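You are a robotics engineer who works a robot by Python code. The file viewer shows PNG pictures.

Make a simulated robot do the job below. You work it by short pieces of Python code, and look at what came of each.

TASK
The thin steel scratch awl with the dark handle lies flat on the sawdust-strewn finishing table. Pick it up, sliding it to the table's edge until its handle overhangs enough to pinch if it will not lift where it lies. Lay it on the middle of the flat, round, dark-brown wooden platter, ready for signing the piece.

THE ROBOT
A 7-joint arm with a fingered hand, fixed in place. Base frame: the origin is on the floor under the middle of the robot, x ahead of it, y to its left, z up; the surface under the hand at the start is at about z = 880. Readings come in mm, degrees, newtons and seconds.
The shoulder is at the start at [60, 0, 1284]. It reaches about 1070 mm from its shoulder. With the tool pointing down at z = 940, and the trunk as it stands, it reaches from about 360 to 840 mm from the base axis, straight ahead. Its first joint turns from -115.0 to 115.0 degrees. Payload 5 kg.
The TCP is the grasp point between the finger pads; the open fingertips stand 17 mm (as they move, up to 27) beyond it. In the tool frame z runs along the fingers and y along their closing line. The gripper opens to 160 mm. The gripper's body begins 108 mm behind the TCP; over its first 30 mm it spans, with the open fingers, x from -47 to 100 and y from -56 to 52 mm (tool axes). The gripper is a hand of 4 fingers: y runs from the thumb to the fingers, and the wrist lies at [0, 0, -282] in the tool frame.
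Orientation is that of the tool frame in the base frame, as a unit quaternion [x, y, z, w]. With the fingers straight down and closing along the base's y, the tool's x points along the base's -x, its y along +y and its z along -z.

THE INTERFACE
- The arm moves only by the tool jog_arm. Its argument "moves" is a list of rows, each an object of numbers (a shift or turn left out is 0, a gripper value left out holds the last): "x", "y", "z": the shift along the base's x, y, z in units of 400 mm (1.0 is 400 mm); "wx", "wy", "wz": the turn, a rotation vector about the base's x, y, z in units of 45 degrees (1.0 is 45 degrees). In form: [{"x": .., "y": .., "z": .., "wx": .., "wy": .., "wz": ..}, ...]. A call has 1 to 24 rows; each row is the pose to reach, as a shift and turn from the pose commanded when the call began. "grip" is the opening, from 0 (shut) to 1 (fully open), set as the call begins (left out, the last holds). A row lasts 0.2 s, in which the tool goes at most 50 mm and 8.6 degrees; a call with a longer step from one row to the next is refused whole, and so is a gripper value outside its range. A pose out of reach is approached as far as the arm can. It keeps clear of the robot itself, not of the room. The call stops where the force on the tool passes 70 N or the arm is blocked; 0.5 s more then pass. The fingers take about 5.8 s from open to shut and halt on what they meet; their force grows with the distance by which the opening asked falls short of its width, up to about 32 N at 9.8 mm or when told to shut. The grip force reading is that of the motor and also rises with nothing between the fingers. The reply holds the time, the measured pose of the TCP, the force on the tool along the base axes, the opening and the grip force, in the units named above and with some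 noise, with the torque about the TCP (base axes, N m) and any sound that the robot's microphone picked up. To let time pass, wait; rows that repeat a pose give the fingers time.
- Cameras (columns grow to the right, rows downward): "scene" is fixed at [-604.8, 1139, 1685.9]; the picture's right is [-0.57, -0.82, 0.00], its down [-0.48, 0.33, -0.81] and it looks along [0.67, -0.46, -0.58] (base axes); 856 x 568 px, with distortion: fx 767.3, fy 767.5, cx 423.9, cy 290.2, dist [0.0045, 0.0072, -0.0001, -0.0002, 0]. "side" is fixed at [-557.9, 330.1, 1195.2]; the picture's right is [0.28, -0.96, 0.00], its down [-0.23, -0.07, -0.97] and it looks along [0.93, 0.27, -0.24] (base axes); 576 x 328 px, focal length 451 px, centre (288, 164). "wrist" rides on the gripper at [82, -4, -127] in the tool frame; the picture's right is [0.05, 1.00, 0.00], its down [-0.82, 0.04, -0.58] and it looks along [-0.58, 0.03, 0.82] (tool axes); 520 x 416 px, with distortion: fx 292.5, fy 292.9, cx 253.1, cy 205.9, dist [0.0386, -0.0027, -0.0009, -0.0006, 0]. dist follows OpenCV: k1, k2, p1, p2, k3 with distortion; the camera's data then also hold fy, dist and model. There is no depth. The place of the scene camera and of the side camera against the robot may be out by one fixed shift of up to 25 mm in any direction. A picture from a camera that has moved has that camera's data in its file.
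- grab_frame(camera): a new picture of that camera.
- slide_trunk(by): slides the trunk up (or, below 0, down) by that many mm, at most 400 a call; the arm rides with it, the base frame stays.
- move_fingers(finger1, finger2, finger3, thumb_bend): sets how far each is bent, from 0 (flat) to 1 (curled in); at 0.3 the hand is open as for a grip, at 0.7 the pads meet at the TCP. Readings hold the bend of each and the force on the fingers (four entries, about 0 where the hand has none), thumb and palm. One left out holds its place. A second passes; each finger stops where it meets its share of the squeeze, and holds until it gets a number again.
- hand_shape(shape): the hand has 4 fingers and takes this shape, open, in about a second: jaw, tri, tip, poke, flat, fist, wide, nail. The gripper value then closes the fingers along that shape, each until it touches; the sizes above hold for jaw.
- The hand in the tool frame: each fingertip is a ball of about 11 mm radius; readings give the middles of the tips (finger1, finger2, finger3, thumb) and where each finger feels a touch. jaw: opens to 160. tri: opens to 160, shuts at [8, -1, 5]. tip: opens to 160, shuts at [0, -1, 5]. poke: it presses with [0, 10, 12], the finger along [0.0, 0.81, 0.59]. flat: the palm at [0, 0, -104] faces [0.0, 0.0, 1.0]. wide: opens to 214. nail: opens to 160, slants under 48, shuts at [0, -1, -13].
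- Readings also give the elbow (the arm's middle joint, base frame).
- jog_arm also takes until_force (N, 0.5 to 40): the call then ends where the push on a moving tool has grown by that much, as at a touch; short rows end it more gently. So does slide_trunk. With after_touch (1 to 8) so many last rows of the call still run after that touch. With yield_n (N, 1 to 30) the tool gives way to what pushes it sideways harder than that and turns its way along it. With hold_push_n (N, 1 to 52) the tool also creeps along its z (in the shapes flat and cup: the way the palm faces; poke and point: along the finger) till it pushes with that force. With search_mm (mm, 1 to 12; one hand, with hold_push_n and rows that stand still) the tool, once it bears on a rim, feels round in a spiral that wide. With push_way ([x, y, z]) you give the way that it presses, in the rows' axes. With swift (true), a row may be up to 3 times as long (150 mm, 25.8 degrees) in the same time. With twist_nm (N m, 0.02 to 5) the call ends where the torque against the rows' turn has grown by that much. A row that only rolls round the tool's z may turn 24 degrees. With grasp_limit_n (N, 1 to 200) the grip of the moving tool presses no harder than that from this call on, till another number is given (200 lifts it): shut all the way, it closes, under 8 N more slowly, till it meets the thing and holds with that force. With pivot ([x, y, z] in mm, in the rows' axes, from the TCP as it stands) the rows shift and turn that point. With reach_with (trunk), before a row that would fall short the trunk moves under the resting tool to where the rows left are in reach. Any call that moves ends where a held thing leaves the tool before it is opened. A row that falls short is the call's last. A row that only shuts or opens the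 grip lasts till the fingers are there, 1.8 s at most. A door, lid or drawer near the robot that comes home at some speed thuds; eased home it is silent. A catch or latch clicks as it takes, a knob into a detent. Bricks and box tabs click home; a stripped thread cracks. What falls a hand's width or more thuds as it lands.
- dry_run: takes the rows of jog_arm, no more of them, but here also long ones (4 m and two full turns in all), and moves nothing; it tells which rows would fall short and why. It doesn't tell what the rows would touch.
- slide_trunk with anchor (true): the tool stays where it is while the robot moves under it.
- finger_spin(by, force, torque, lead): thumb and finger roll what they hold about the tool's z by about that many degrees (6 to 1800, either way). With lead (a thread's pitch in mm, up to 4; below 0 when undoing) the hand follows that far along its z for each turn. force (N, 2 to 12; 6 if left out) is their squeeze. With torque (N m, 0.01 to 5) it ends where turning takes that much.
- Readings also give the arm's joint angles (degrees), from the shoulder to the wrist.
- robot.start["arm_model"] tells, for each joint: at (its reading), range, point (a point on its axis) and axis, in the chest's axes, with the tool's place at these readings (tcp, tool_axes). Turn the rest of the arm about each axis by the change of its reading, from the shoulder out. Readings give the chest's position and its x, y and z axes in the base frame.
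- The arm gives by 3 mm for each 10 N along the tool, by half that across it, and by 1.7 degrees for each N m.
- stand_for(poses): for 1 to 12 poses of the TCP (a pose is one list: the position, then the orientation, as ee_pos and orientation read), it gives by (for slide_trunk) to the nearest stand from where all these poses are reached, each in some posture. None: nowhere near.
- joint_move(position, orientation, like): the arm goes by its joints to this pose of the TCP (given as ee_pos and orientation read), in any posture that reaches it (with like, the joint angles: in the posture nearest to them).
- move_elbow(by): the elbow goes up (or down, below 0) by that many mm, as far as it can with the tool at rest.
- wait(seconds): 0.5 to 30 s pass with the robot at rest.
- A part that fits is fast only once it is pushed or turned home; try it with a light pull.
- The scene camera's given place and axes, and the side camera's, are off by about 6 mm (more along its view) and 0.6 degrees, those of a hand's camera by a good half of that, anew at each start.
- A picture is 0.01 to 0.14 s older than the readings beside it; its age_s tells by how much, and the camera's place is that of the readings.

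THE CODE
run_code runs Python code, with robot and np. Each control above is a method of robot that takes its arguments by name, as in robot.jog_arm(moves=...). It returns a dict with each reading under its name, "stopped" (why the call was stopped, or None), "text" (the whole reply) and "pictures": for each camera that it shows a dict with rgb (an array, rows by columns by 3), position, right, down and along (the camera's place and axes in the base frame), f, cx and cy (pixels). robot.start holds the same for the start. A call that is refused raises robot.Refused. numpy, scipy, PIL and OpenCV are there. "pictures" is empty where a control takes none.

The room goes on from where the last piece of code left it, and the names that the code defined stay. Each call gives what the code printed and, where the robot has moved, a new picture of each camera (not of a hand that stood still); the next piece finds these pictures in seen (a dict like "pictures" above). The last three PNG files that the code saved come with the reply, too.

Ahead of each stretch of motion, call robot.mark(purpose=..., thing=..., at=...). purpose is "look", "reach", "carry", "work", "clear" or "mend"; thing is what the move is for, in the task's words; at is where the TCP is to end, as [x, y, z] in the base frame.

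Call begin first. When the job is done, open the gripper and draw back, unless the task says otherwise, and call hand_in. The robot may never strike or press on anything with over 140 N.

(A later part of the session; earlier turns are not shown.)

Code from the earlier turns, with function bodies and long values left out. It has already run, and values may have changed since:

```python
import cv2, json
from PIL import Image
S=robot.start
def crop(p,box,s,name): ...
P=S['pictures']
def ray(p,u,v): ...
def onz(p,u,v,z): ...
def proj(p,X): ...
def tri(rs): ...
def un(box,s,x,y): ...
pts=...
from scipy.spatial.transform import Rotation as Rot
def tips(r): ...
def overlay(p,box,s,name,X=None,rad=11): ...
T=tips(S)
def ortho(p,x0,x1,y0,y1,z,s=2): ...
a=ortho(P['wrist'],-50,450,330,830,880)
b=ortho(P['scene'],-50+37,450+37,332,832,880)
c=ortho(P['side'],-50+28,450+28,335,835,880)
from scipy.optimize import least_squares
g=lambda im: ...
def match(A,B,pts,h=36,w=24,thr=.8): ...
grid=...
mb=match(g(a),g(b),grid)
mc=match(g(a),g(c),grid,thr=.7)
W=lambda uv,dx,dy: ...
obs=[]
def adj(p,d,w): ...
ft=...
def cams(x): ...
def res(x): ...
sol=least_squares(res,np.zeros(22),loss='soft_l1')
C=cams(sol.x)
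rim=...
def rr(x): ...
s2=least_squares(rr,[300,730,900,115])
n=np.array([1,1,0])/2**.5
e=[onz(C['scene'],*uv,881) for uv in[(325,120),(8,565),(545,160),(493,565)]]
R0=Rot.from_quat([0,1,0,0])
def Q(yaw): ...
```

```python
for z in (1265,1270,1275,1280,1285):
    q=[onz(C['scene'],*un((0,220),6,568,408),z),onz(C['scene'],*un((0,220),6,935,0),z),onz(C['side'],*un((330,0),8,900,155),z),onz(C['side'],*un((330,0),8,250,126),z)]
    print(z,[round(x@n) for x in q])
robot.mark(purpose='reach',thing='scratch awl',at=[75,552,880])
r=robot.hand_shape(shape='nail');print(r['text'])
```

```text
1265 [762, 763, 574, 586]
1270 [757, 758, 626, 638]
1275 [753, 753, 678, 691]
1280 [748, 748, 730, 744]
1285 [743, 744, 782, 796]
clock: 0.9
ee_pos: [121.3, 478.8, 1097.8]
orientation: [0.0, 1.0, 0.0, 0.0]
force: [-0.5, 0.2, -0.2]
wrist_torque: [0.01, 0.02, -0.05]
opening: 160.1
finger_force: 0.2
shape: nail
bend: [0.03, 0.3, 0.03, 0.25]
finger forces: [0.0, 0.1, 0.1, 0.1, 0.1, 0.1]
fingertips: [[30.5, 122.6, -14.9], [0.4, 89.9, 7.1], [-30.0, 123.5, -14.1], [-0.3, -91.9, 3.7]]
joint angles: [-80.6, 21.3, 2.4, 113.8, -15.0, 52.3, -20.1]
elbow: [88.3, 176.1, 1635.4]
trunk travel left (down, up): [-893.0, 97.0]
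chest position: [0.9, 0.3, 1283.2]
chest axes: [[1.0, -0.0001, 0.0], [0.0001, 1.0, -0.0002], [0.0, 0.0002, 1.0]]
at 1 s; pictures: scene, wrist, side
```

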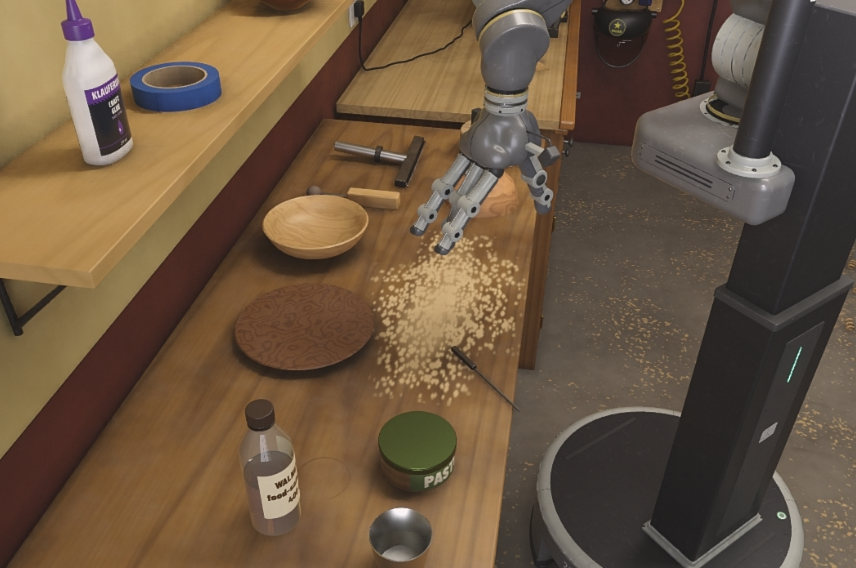

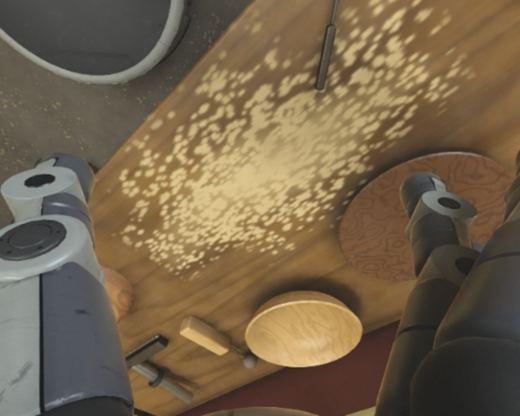

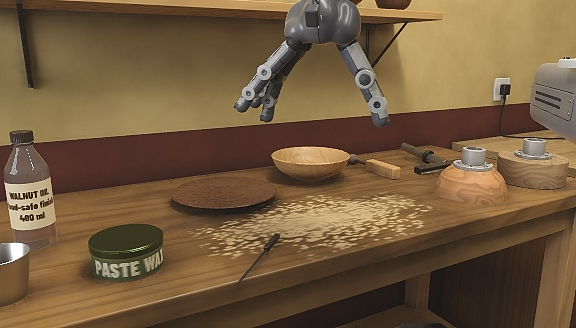

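```python
cmd={'p':np.array([121.2,478.9,1097.8]),'R':R0}
def go(ps,Rs=None,**kw):
    rows=[]
    if Rs is None: Rs=[cmd['R']]*len(ps)
    for p,R in zip(ps,Rs):
        d=(np.array(p,float)-cmd['p'])/400;w=np.degrees((R*cmd['R'].inv()).as_rotvec())/45
        rows.append(dict(zip(['x','y','z','wx','wy','wz'],[float(v) for v in(*d,*w)])))
    r=robot.jog_arm(moves=rows,**kw)
    if r['stopped'] or 'hold_push_n' in kw: cmd['p']=np.array(r['ee_pos'],float)
    else: cmd['p']=np.array(ps[-1],float)
    cmd['R']=Rs[-1]
    print(r['text']);return r
def line(p,R,N):
    t=np.arange(1,N+1)/N;s=t*t*(3-2*t)
    w=(R*cmd['R'].inv()).as_rotvec()
    return [cmd['p']+(np.array(p)-cmd['p'])*k for k in s],[Rot.from_rotvec(w*k)*cmd['R'] for k in s]
W1=seen['wrist']
Rg=Rot.from_quat(Q(-1.3))
r=go(*line([74,553,915],Rg,22),grip=21/160)
r_pre=r
```

```text
clock: 5.6
ee_pos: [74.9, 553.7, 915.3]
orientation: [0.013, 1.0, 0.0, -0.001]
force: [-0.7, -0.4, 1.0]
wrist_torque: [0.0, 0.0, 0.01]
opening: 20.3
finger_force: 0.1
shape: nail
bend: [0.02, 0.7, 0.02, 0.55]
finger forces: [0.0, 0.0, 0.1, 0.0, 0.1, 0.0]
fingertips: [[30.0, 123.8, -15.1], [-0.1, 20.8, -12.3], [-29.8, 124.4, -14.8], [-0.5, -23.1, -14.2]]
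joint angles: [-86.4, 48.4, 2.6, 100.2, -12.9, 36.6, -6.7]
elbow: [78.5, 314.0, 1511.3]
joints allow a turn about the tool's z of: [100.0, -200.0]
trunk travel left (down, up): [-893.0, 97.0]
chest position: [0.8, 0.6, 1283.2]
chest axes: [[1.0, 0.0, 0.0001], [0.0, 1.0, -0.0005], [-0.0001, 0.0005, 1.0]]
at 6 s; pictures: scene, wrist, side
```

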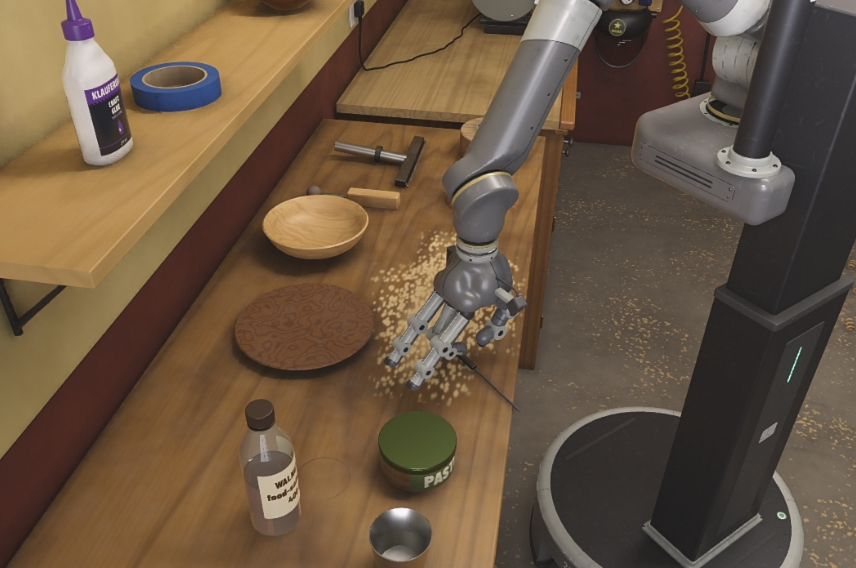

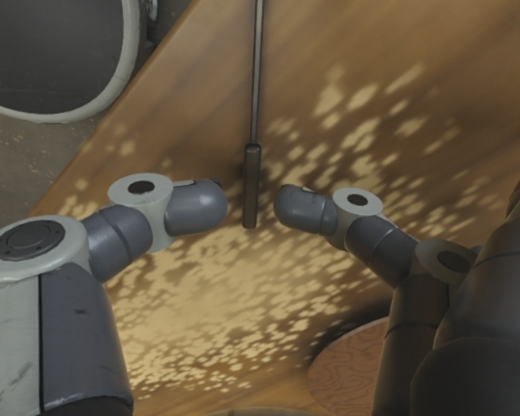

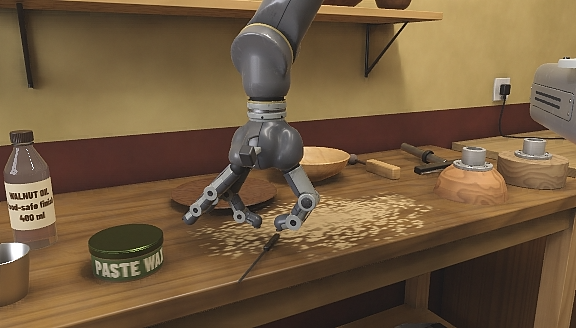

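```python
W2=seen['wrist'];SE2=dict(seen)
def wadj(p,r):
    R=(Rot.from_quat(r['orientation'])*R0.inv())
    return adj(p,R.apply(sol.x[15:18]),R.apply(sol.x[18:21]))
W2c=wadj(W2,r)
T2=tips(r);print(T2)
overlay(W2,(180,120,340,250),6,'a.png',T2)
overlay(W2c,(180,120,340,250),6,'b.png',T2)
overlay(C['side'],(0,0,1,1),1,'x.png')
sd=dict(C['side']);sd['rgb']=seen['side']['rgb']
overlay(sd,(175,180,335,290),6,'c.png',T2)
G=g(W2['rgb'])
for v in (20,80,130,155,175,200,220): print(v,G[v,238:268].astype(int).tolist())
for Wk in (W2,W2c):
    print([onz(Wk,*uv,z) for uv,z in [((250,226.5),886.5),((253.3,147),885.5),((259.5,2),884)]])
```

```text
[[ 48.2 678.2 930.5]
 [ 75.6 574.5 927.6]
 [108.  677.3 930. ]
 [ 74.8 530.6 929.5]]
20 [106, 106, 105, 106, 104, 103, 104, 103, 101, 98, 96, 95, 93, 90, 89, 87, 75, 54, 79, 120, 128, 129, 125, 93, 61, 68, 85, 90, 93, 96]
80 [101, 99, 98, 95, 94, 92, 88, 86, 84, 82, 78, 77, 77, 74, 55, 53, 83, 92, 92, 91, 69, 53, 62, 74, 75, 78, 82, 86, 87, 89]
130 [76, 74, 73, 72, 72, 71, 68, 65, 65, 65, 63, 62, 48, 49, 63, 69, 69, 61, 52, 55, 60, 63, 64, 65, 66, 72, 74, 78, 84, 91]
155 [61, 61, 60, 61, 59, 55, 46, 41, 45, 50, 54, 53, 54, 57, 55, 57, 56, 57, 58, 53, 50, 45, 50, 69, 76, 76, 75, 72, 67, 67]
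175 [37, 36, 35, 35, 37, 40, 38, 39, 40, 43, 44, 45, 45, 45, 44, 44, 45, 45, 44, 43, 41, 43, 44, 44, 44, 44, 47, 48, 53, 59]
200 [47, 45, 45, 46, 45, 44, 43, 45, 50, 52, 51, 51, 51, 51, 50, 49, 50, 48, 42, 46, 65, 73, 71, 72, 75, 81, 88, 90, 88, 79]
220 [59, 57, 57, 55, 56, 48, 48, 53, 53, 54, 54, 53, 54, 53, 54, 51, 49, 43, 66, 103, 108, 92, 80, 72, 68, 69, 68, 67, 67, 69]
[array([119.5, 552.5, 886.5]), array([ 61.8, 553.3, 885.5]), array([ -5. , 554.4, 884. ])]
[array([121.7, 553.1, 886.5]), array([ 63.9, 553.9, 885.5]), array([ -2.7, 554.8, 884. ])]
at 6 s; pictures: a.png, b.png, c.png
```

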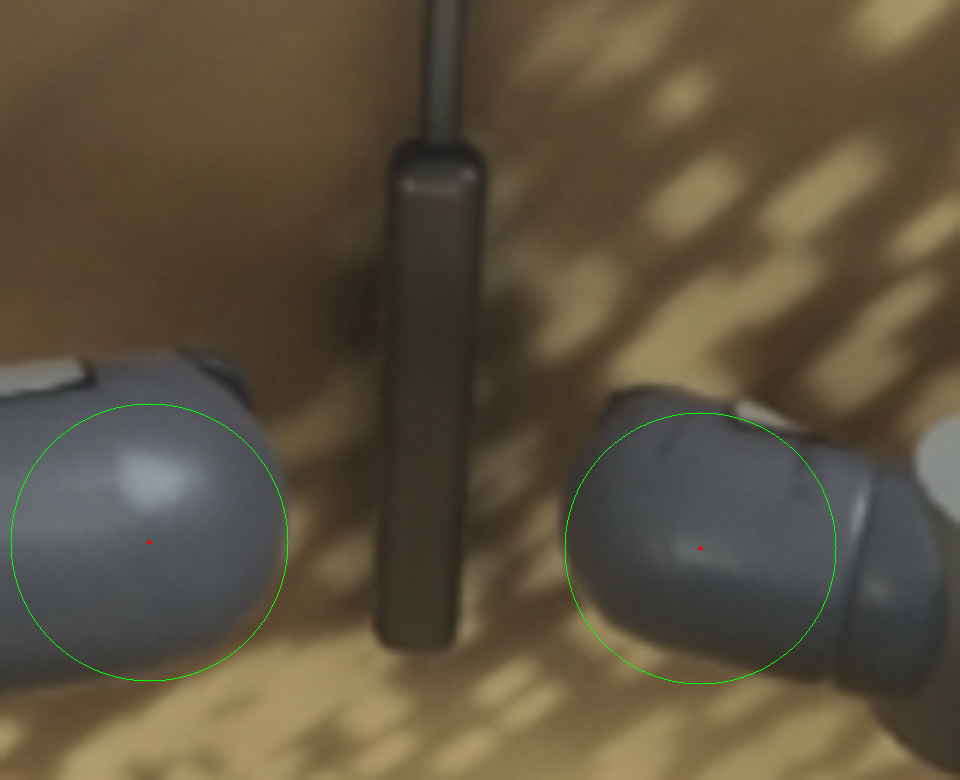

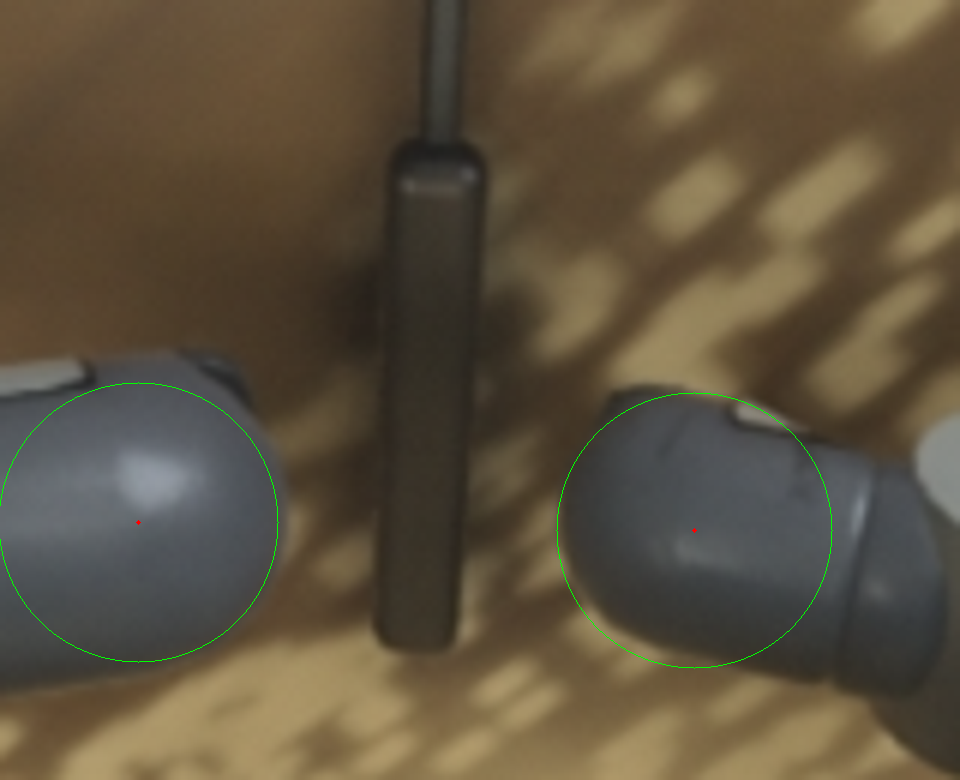

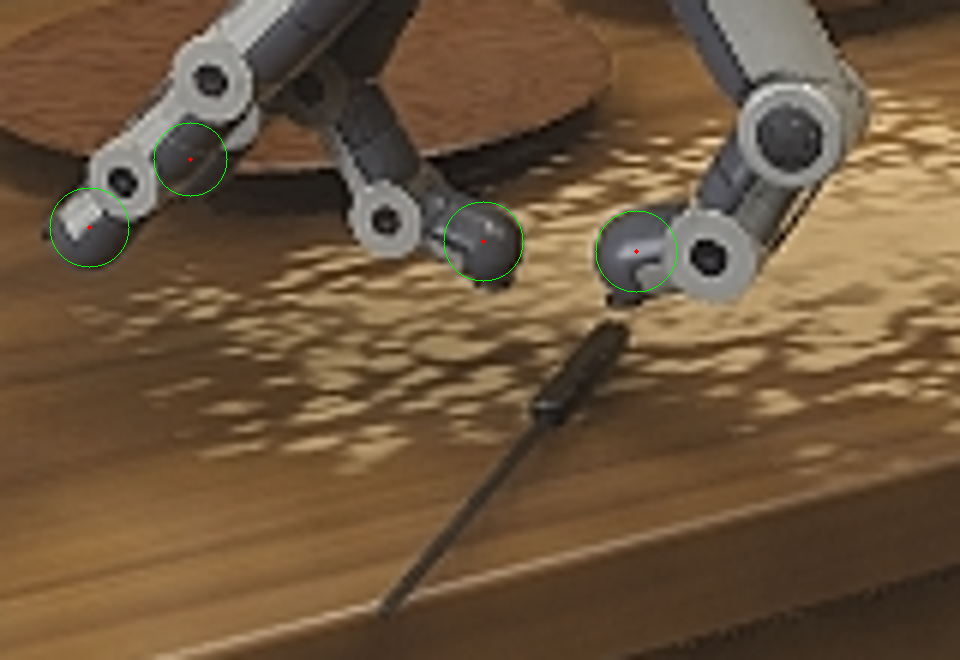

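```python
robot.mark(purpose='reach',thing='scratch awl',at=[74,554,882])
r=go([[73.5,553.8,z] for z in (910,905,900,895,891,888,886,884.5,883,882,881,880,879,878,877)],until_force=3)
```

```text
clock: 9.3
ee_pos: [72.8, 554.7, 878.9]
orientation: [0.013, 1.0, 0.001, -0.001]
force: [-0.1, -0.9, 0.3]
wrist_torque: [0.01, -0.01, -0.01]
opening: 20.3
finger_force: 0.1
shape: nail
bend: [0.02, 0.7, 0.02, 0.55]
finger forces: [0.0, 0.4, 0.0, 0.0, 0.8, 0.0]
fingertips: [[30.0, 123.8, -15.1], [-0.1, 20.8, -12.3], [-29.8, 124.4, -14.8], [-0.5, -23.1, -14.2]]
touch: [-, [-0.2, 21.9, -0.9], -, [0.2, -22.9, -1.3]]
joint angles: [-86.6, 52.8, 2.5, 98.6, -12.5, 33.2, -5.4]
elbow: [79.5, 333.0, 1486.4]
joints allow a turn about the tool's z of: [100.0, -200.0]
trunk travel left (down, up): [-893.0, 97.0]
chest position: [0.9, 0.3, 1283.2]
chest axes: [[1.0, 0.0, 0.0], [0.0, 1.0, -0.0002], [0.0, 0.0002, 1.0]]
stopped in row 15: the force on the tool changed by as much as was asked; the commanded pose now lies on the row's line, as far along as the tool got
at 9 s; pictures: scene, wrist, side
```

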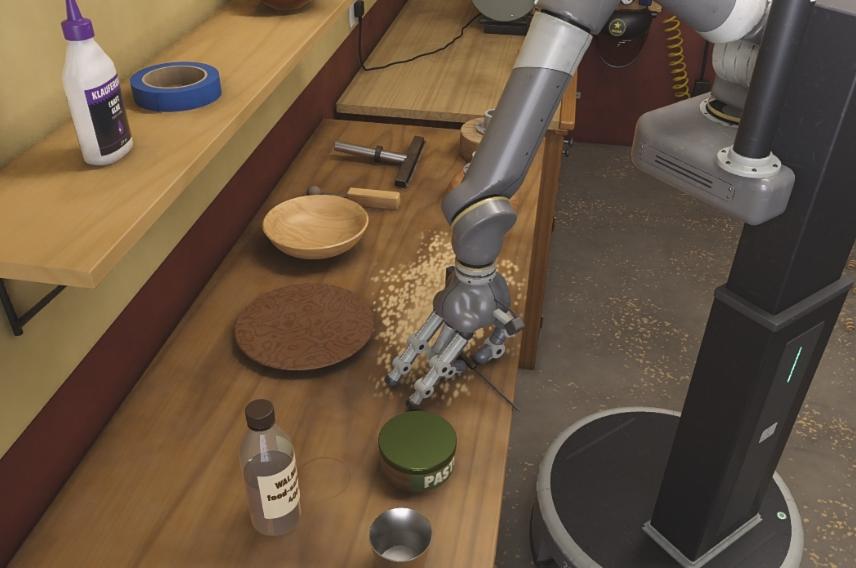

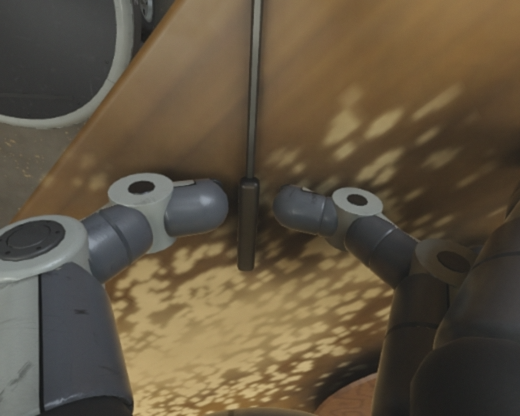

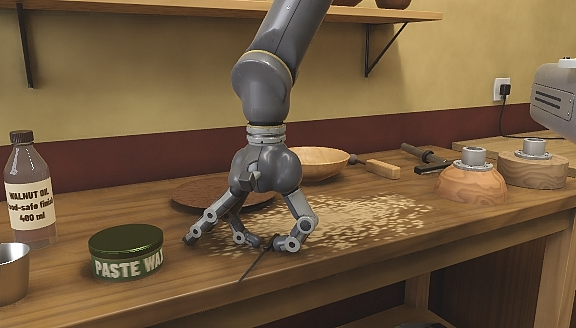

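```python
W3=seen['wrist'];r3=r
r=go([cmd['p']]*5,grip=0,grasp_limit_n=5,hold_push_n=3)
w=robot.grab_frame(camera='wrist')['pictures']['wrist'];s_=robot.grab_frame(camera='side')['pictures']['side']
overlay(w,(180,140,340,290),6,'a.png');overlay(s_,(215,205,325,290),9,'b.png')
```

```text
clock: 11.6
ee_pos: [73.6, 558.2, 881.2]
orientation: [0.012, 1.0, 0.011, 0.0]
force: [0.9, 1.9, 6.5]
mean force: [0.11, 1.63, 5.19]
wrist_torque: [0.65, 0.02, -0.03]
opening: 4.8
finger_force: 4.8
shape: nail
bend: [0.13, 0.74, 0.12, 0.87]
finger forces: [3.7, 3.3, 2.4, 0.0, 3.7, 0.0]
fingertips: [[29.8, 110.8, -5.5], [0.5, 10.7, -11.8], [-30.1, 112.9, -4.6], [0.1, -16.4, -15.1]]
touch: [[29.3, 109.9, 4.0], [0.3, 2.8, -7.0], [-29.2, 111.8, 4.0], [-0.2, -6.7, -8.1]]
joint angles: [-86.5, 52.2, 2.5, 99.4, -12.1, 31.5, -4.9]
elbow: [76.5, 331.1, 1489.4]
joints allow a turn about the tool's z of: [100.0, -200.0]
trunk travel left (down, up): [-893.0, 97.0]
chest position: [0.9, -0.0, 1283.2]
chest axes: [[1.0, 0.0, 0.0], [0.0, 1.0, 0.0], [0.0, 0.0, 1.0]]
at 12 s; pictures: scene, wrist, side, a.png, b.png
```

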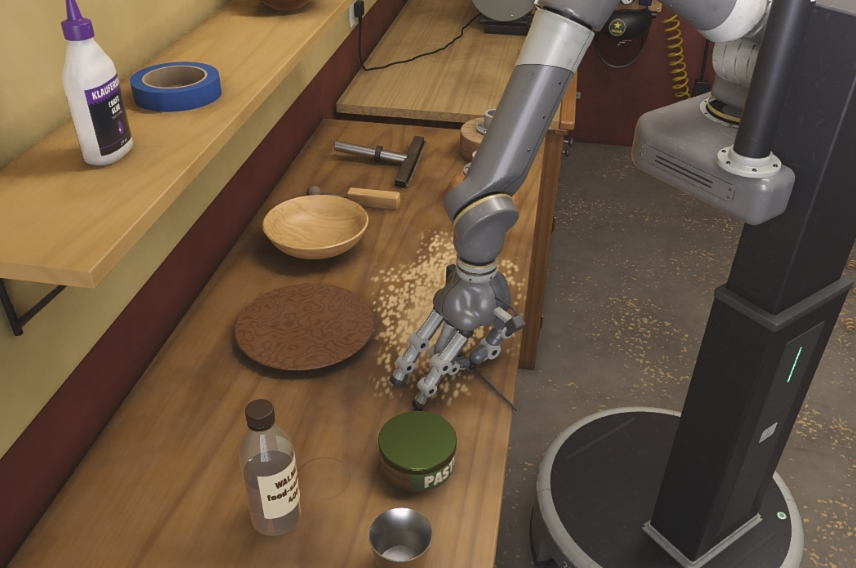

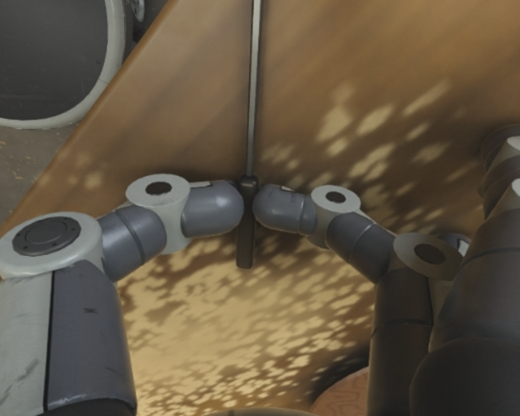

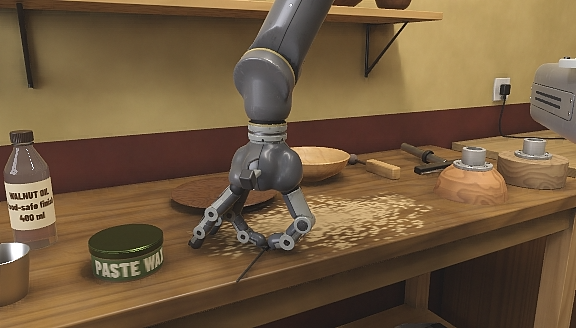

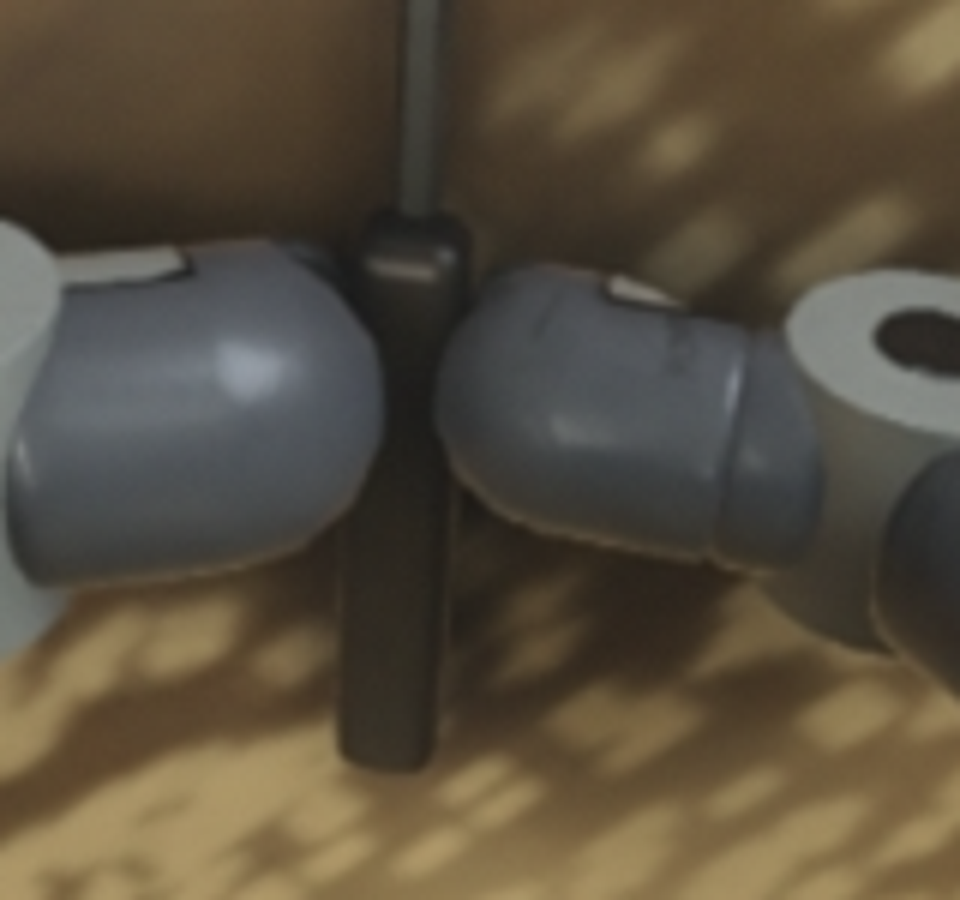

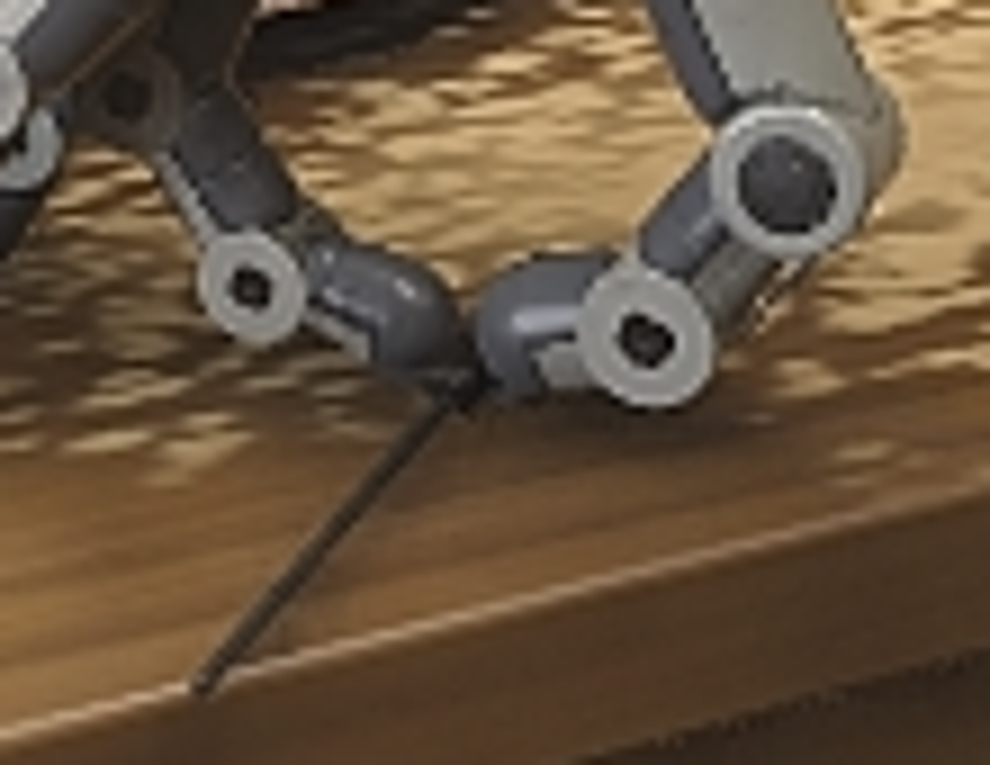

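```python
r4=r
robot.mark(purpose='carry',thing='scratch awl',at=[74,556,897])
p=cmd['p'].copy()
r=go([p+[0,0,d] for d in (3,9,17)])
w=robot.grab_frame(camera='wrist')['pictures']['wrist'];s_=robot.grab_frame(camera='side')['pictures']['side']
overlay(w,(180,140,340,290),6,'a.png');overlay(s_,(185,195,325,290),7,'b.png')
```

```text
clock: 12.7
ee_pos: [73.0, 554.1, 894.5]
orientation: [0.013, 1.0, 0.001, -0.001]
force: [0.2, -0.7, -0.7]
wrist_torque: [0.03, -0.02, -0.01]
opening: 3.0
finger_force: 4.7
shape: nail
bend: [0.21, 0.74, 0.2, 0.86]
finger forces: [0.0, 3.4, 0.0, 0.0, 3.8, 0.0]
fingertips: [[29.8, 101.6, 0.5], [0.5, 10.7, -11.8], [-30.4, 102.5, 1.2], [0.1, -15.9, -13.8]]
touch: [-, [-0.1, 3.3, -3.9], -, [-0.1, -7.7, -3.9]]
joint angles: [-86.5, 50.7, 2.7, 99.6, -12.7, 34.4, -5.7]
elbow: [77.2, 324.1, 1498.6]
joints allow a turn about the tool's z of: [100.0, -200.0]
trunk travel left (down, up): [-893.0, 97.0]
chest position: [0.8, 0.3, 1283.1]
chest axes: [[1.0, 0.0, 0.0001], [0.0, 1.0, -0.0002], [-0.0001, 0.0002, 1.0]]
at 13 s; pictures: scene, wrist, side, a.png, b.png
```

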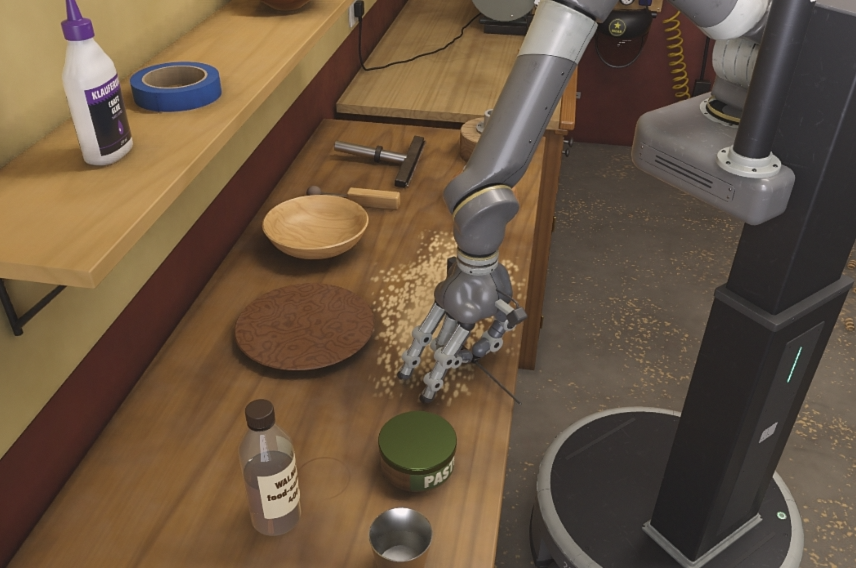

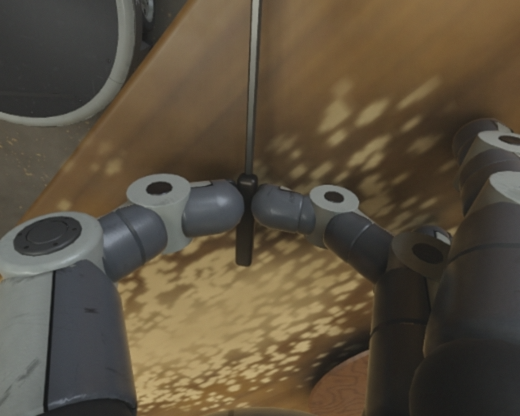

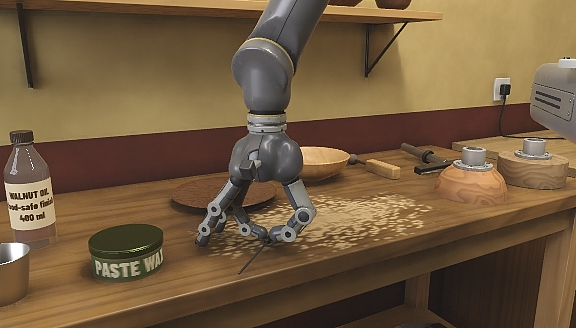

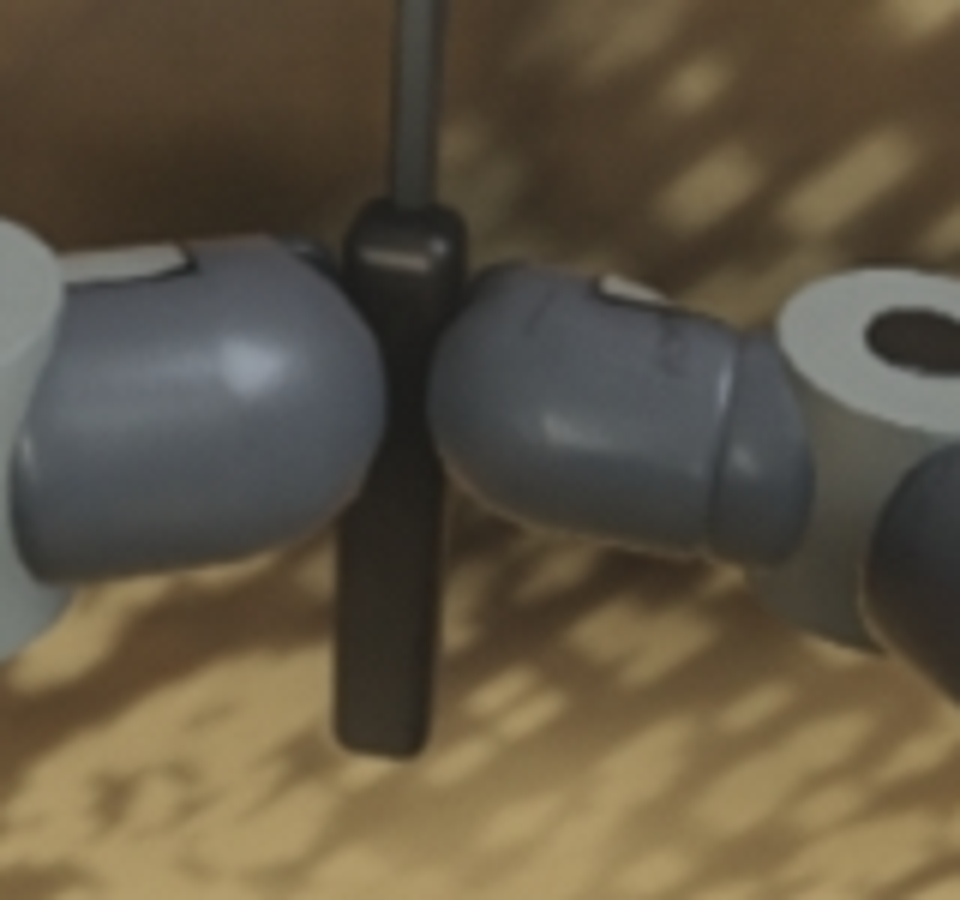

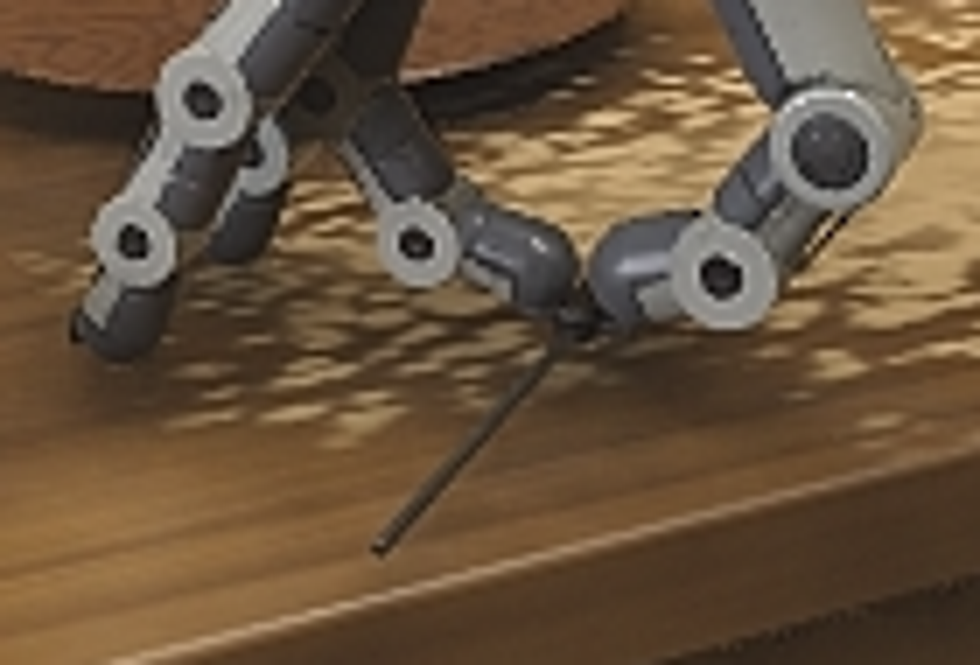

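```python
r5=r
f=robot.grab_frame(camera='wrist');print(f['text'],[k for k in f])
def cam(name,img):
    q=dict(C[name]);q['rgb']=img;return q
def avg(name,N=4): return np.mean([robot.grab_frame(camera=name)['pictures'][name]['rgb'] for _ in range(N)],0).astype(np.uint8)
W1c=wadj(W1,S)
sc=C['scene']
hp=lambda im,s1: cv2.GaussianBlur(g(im),(0,0),s1)-cv2.GaussianBlur(g(im),(0,0),8)
zs=np.arange(880,906,1.)
A=[hp(ortho(W1c,174,414,605,845,z),1.5) for z in zs];B=[hp(ortho(sc,174,414,605,845,z),1.5) for z in zs];D=[hp(ortho(C['side'],174,414,605,845,z),1.5) for z in zs]
def ncc(a,b):
    a=a-a.mean();b=b-b.mean();return (a*b).sum()/np.sqrt((a*a).sum()*(b*b).sum())
for nm,AA,thr in(('wrist',A,.6),('side',D,.5)):
    out=[]
    for u in range(60,440,40):
        for v in range(60,440,40):
            rad=np.hypot(u-240,v-240)/2
            if rad>96: continue
            sc_=[ncc(a_[v-26:v+26,u-26:u+26],b_[v-26:v+26,u-26:u+26]) for a_,b_ in zip(AA,B)]
            if np.nanmax(sc_)>thr: out.append((round(rad),float(zs[np.nanargmax(sc_)]),round(float(np.nanmax(sc_)),2)))
    print(nm,sorted(out))
Image.fromarray(np.hstack([ortho(W1c,174,414,605,845,894),ortho(sc,174,414,605,845,894),ortho(C['side'],174,414,605,845,894)])).save('a.png')
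Image.fromarray(f['pictures']['wrist']['rgb']).save('b.png')
```

```text
taken ['stopped', 'text', 'taken', 'pictures']
wrist [(42, 900.0, 0.91), (51, 900.0, 0.83), (51, 900.0, 0.89), (51, 900.0, 0.91), (58, 900.0, 0.91), (58, 901.0, 0.93), (71, 900.0, 0.73), (71, 900.0, 0.91), (71, 901.0, 0.6), (71, 901.0, 0.9), (71, 901.0, 0.91), (71, 901.0, 0.93), (76, 899.0, 0.64), (76, 900.0, 0.93), (76, 900.0, 0.95), (76, 901.0, 0.91), (76, 901.0, 0.93), (86, 900.0, 0.83), (86, 900.0, 0.93), (86, 900.0, 0.94), (86, 901.0, 0.92), (86, 901.0, 0.94), (91, 900.0, 0.72), (91, 900.0, 0.76), (91, 900.0, 0.85), (91, 900.0, 0.9), (91, 901.0, 0.62), (91, 901.0, 0.87), (91, 901.0, 0.89), (95, 900.0, 0.83), (95, 900.0, 0.91), (95, 901.0, 0.86), (95, 901.0, 0.92)]
side [(14, 901.0, 0.51), (14, 901.0, 0.61), (32, 900.0, 0.59), (32, 900.0, 0.7), (32, 901.0, 0.5), (32, 901.0, 0.51), (32, 901.0, 0.55), (32, 901.0, 0.59), (42, 900.0, 0.52), (42, 900.0, 0.6), (42, 900.0, 0.63), (42, 901.0, 0.52), (51, 900.0, 0.72), (51, 900.0, 0.75), (51, 900.0, 0.8), (51, 901.0, 0.86), (58, 900.0, 0.5), (58, 900.0, 0.58), (58, 900.0, 0.78), (58, 901.0, 0.61), (58, 901.0, 0.75), (71, 900.0, 0.54), (71, 900.0, 0.54), (71, 900.0, 0.68), (71, 901.0, 0.53), (71, 901.0, 0.55), (71, 901.0, 0.68), (71, 901.0, 0.72), (71, 901.0, 0.72), (71, 901.0, 0.74), (76, 900.0, 0.61), (76, 901.0, 0.51), (76, 901.0, 0.7), (76, 901.0, 0.75), (76, 901.0, 0.78), (86, 900.0, 0.57), (86, 900.0, 0.64), (86, 900.0, 0.65), (86, 901.0, 0.55), (86, 901.0, 0.66), (91, 900.0, 0.52), (91, 901.0, 0.55), (91, 901.0, 0.59), (91, 901.0, 0.66), (91, 901.0, 0.75), (91, 901.0, 0.8), (91, 901.0, 0.87), (95, 900.0, 0.78), (95, 901.0, 0.55), (95, 901.0, 0.57), (95, 901.0, 0.68), (95, 901.0, 0.7)]
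at 13 s; pictures: a.png, b.png
```

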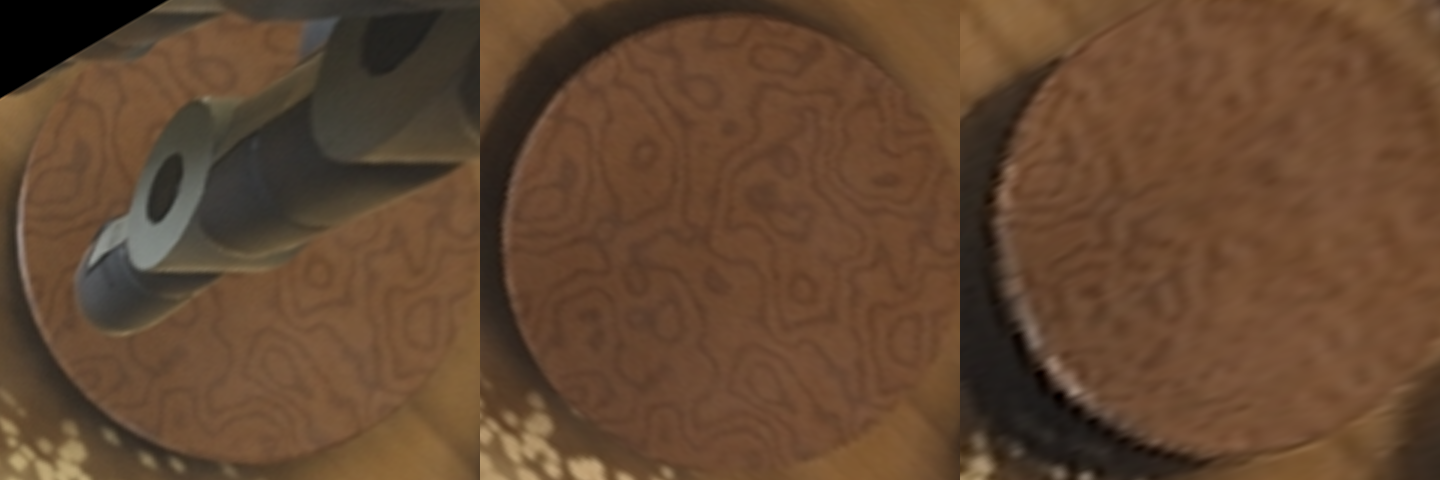

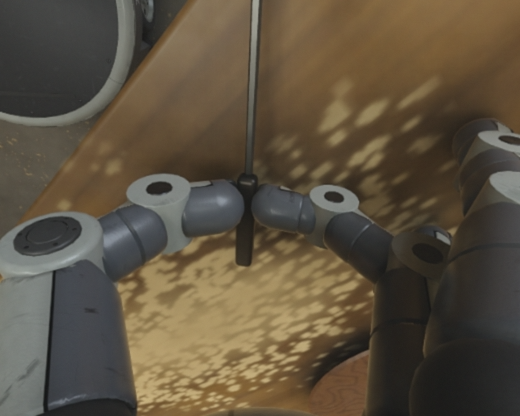

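```python
F={k:robot.grab_frame(camera=k)['pictures'][k] for k in('scene','side','wrist')}
sc=cam('scene',F['scene']['rgb']);sd=cam('side',F['side']['rgb']);Wc=wadj(F['wrist'],r5)
wr=np.array(r5['ee_pos'])+[0,0,282]
overlay(sd,(200,0,340,130),6,'a.png',wr[None],rad=60)
overlay(sc,(380,160,560,420),4,'b.png',np.vstack([tips(r5)]),rad=11)
overlay(sc,(420,150,560,260),6,'c.png',wr[None],rad=60)
print('tip',tri([ray(sc,519.5,402.3),ray(sd,*un((185,195),7,378,550))]))
print('butt',onz(Wc,*un((180,140),6,380,748),899),'neck',onz(Wc,*un((180,140),6,408,220),898))
rimb={'scene':[(263,224),(285,201),(320,194),(355,202),(369,220),(350,243),(315,251),(280,243)],'wrist':[(245,332),(270,303),(305,297),(345,307),(362,331),(340,358),(305,367),(265,358)]}
s3=least_squares(lambda x:[np.linalg.norm(onz(C[cn],*uv,x[2])[:2]-x[:2])-x[3] for cn,l in rimb.items() for uv in l],[500,600,930,90]);print('bowl',s3.x)
```

```text
tip (array([-46.7, 554.3, 897.2]), [np.float64(1.0), np.float64(1.0)])
butt [124.6 549.7 899. ] neck [ 64.  551.5 898. ]
bowl [507.7 584.7 942.1 101.2]
at 13 s; pictures: a.png, b.png, c.png
```

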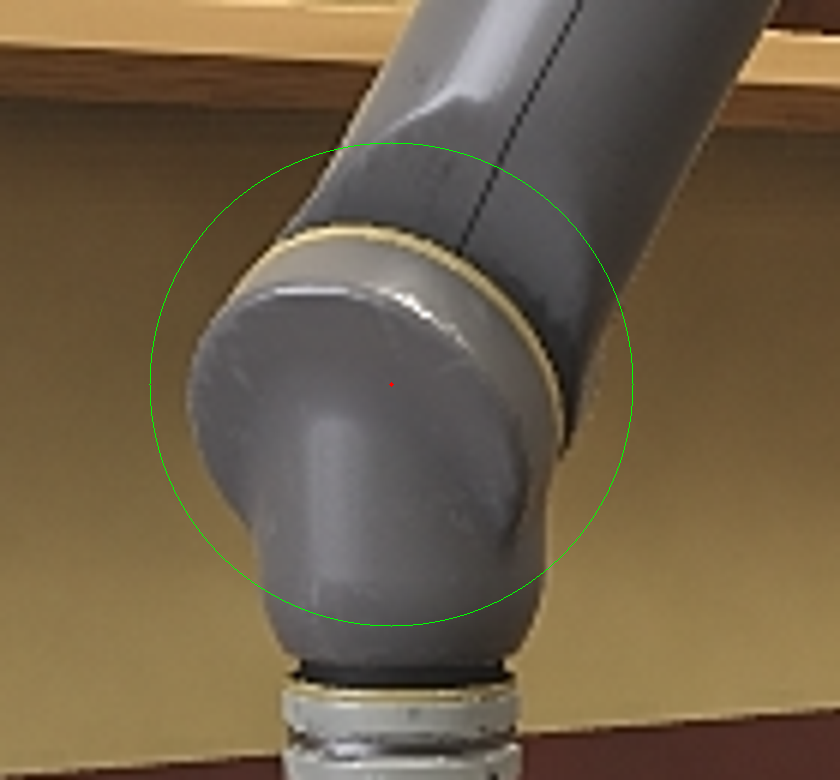

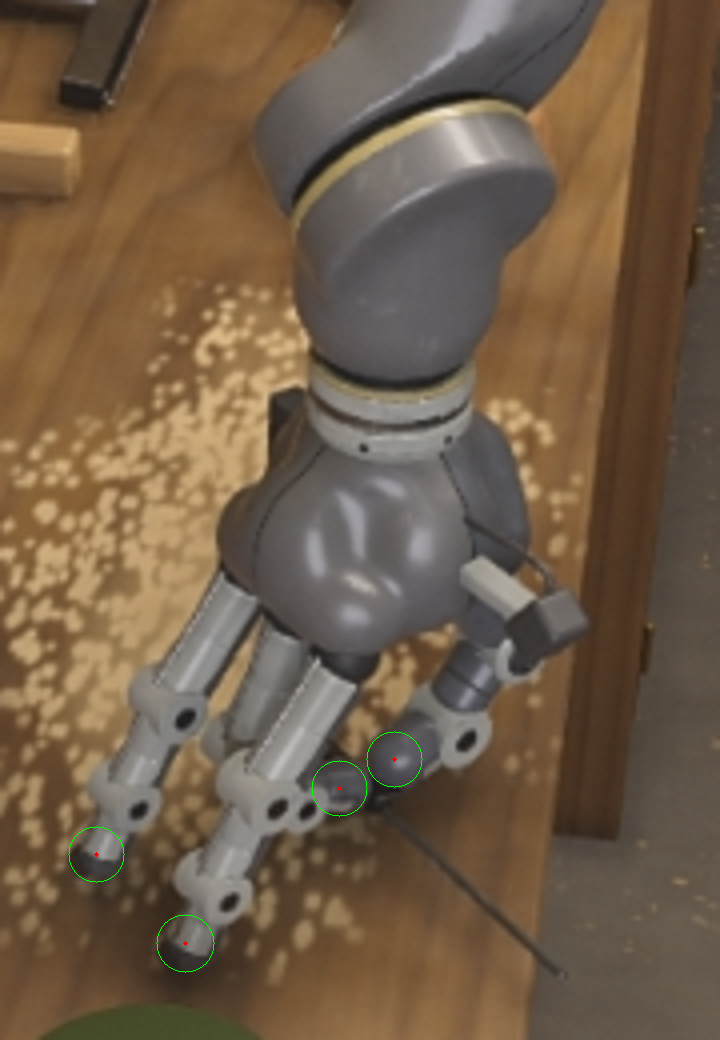

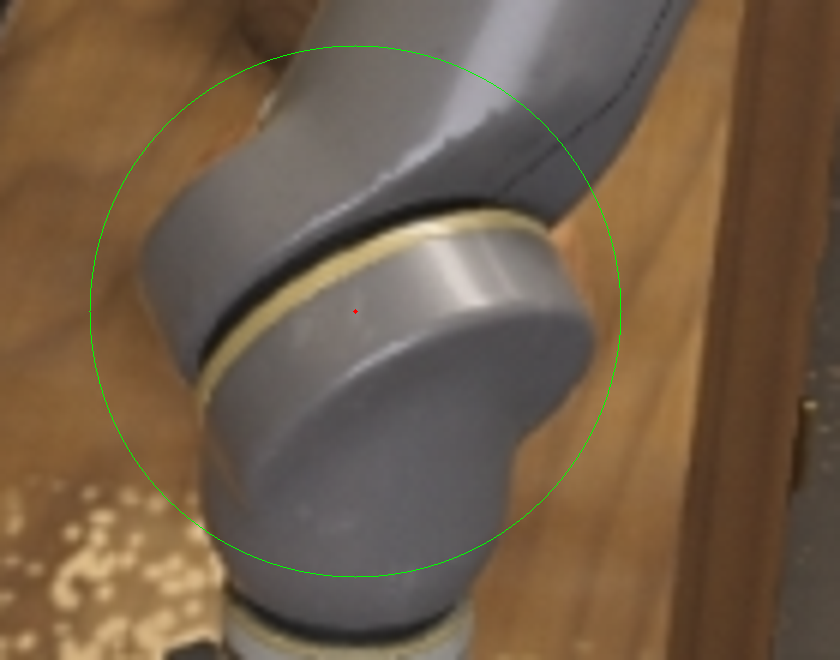

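```python
cmd['p']=np.array([73.3,553.9,894.7])
Rp=Rot.from_quat(Q(-45))
tgt=np.array([320,703,924.])
robot.mark(purpose='carry',thing='scratch awl',at=[320,703,900])
ps,Rs=line(tgt,Rp,17)
for i,p in enumerate(ps):
    t=min(1,(i+1)/5);p[2]=894.7+(924-894.7)*np.sin(t*np.pi/2)
r=go(ps,Rs);r6=r
```

```text
clock: 14.8
ee_pos: [192.1, 625.6, 924.1]
orientation: [0.193, 0.981, -0.001, 0.0]
force: [-0.4, -0.8, 0.5]
wrist_torque: [0.02, -0.02, 0.02]
opening: 0.7
finger_force: 2.5
shape: nail
bend: [0.23, 0.76, 0.23, 0.87]
finger forces: [0.1, 0.0, 0.0, 0.1, 0.0, 0.0]
fingertips: [[29.9, 99.9, 2.3], [0.1, 7.8, -12.7], [-30.0, 100.2, 2.2], [-0.3, -13.6, -14.9]]
joint angles: [-78.9, 55.9, -1.3, 81.2, -11.5, 50.1, -3.9]
elbow: [126.4, 337.6, 1466.9]
joints allow a turn about the tool's z of: [190.0, -190.0]
trunk travel left (down, up): [-893.0, 97.0]
chest position: [0.4, -0.0, 1283.2]
chest axes: [[1.0, 0.0, 0.0004], [0.0, 1.0, 0.0], [-0.0004, 0.0, 1.0]]
stopped in row 9: the held thing left the tool; the commanded pose is now the measured one
at 15 s; pictures: scene, wrist, side
```

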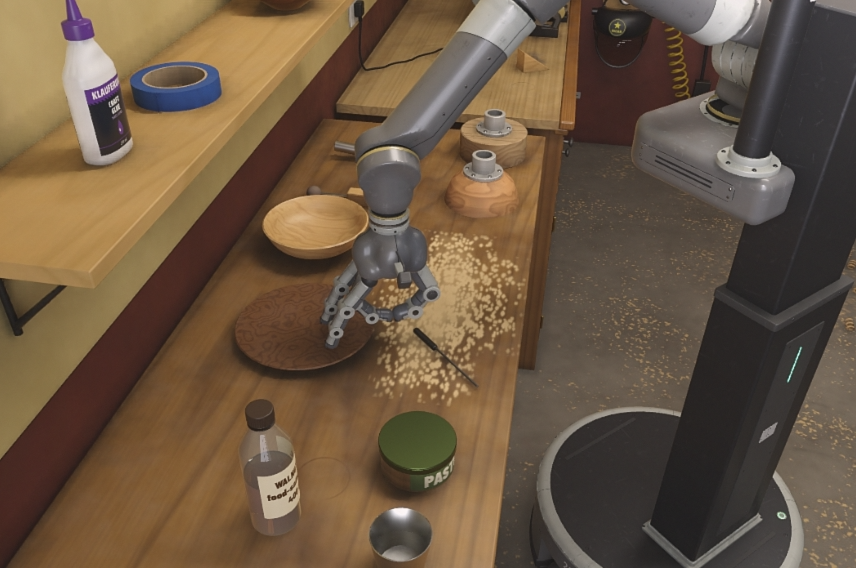

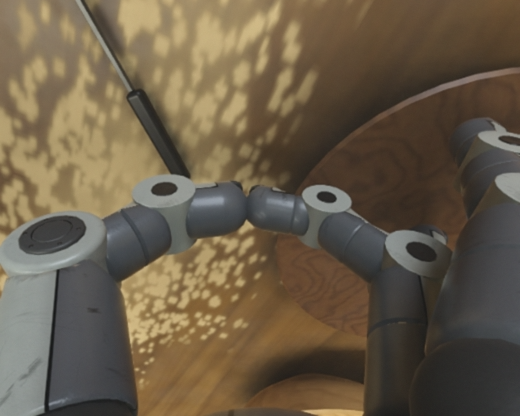

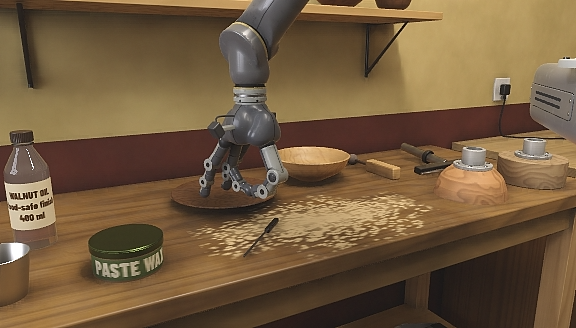

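```python
cmd['p']=np.array(r6['ee_pos']);cmd['R']=Rot.from_quat(r6['orientation'])
F={k:robot.grab_frame(camera=k)['pictures'][k] for k in('scene','side','wrist')}
sc=cam('scene',avg('scene'));sd=cam('side',avg('side'));Wc=wadj(F['wrist'],r6)
overlay(sc,(400,315,495,400),10,'a.png');overlay(sd,(230,208,295,265),14,'b.png');overlay(Wc,(60,0,220,190),5,'c.png')
```

```text
at 15 s; pictures: a.png, b.png, c.png
```

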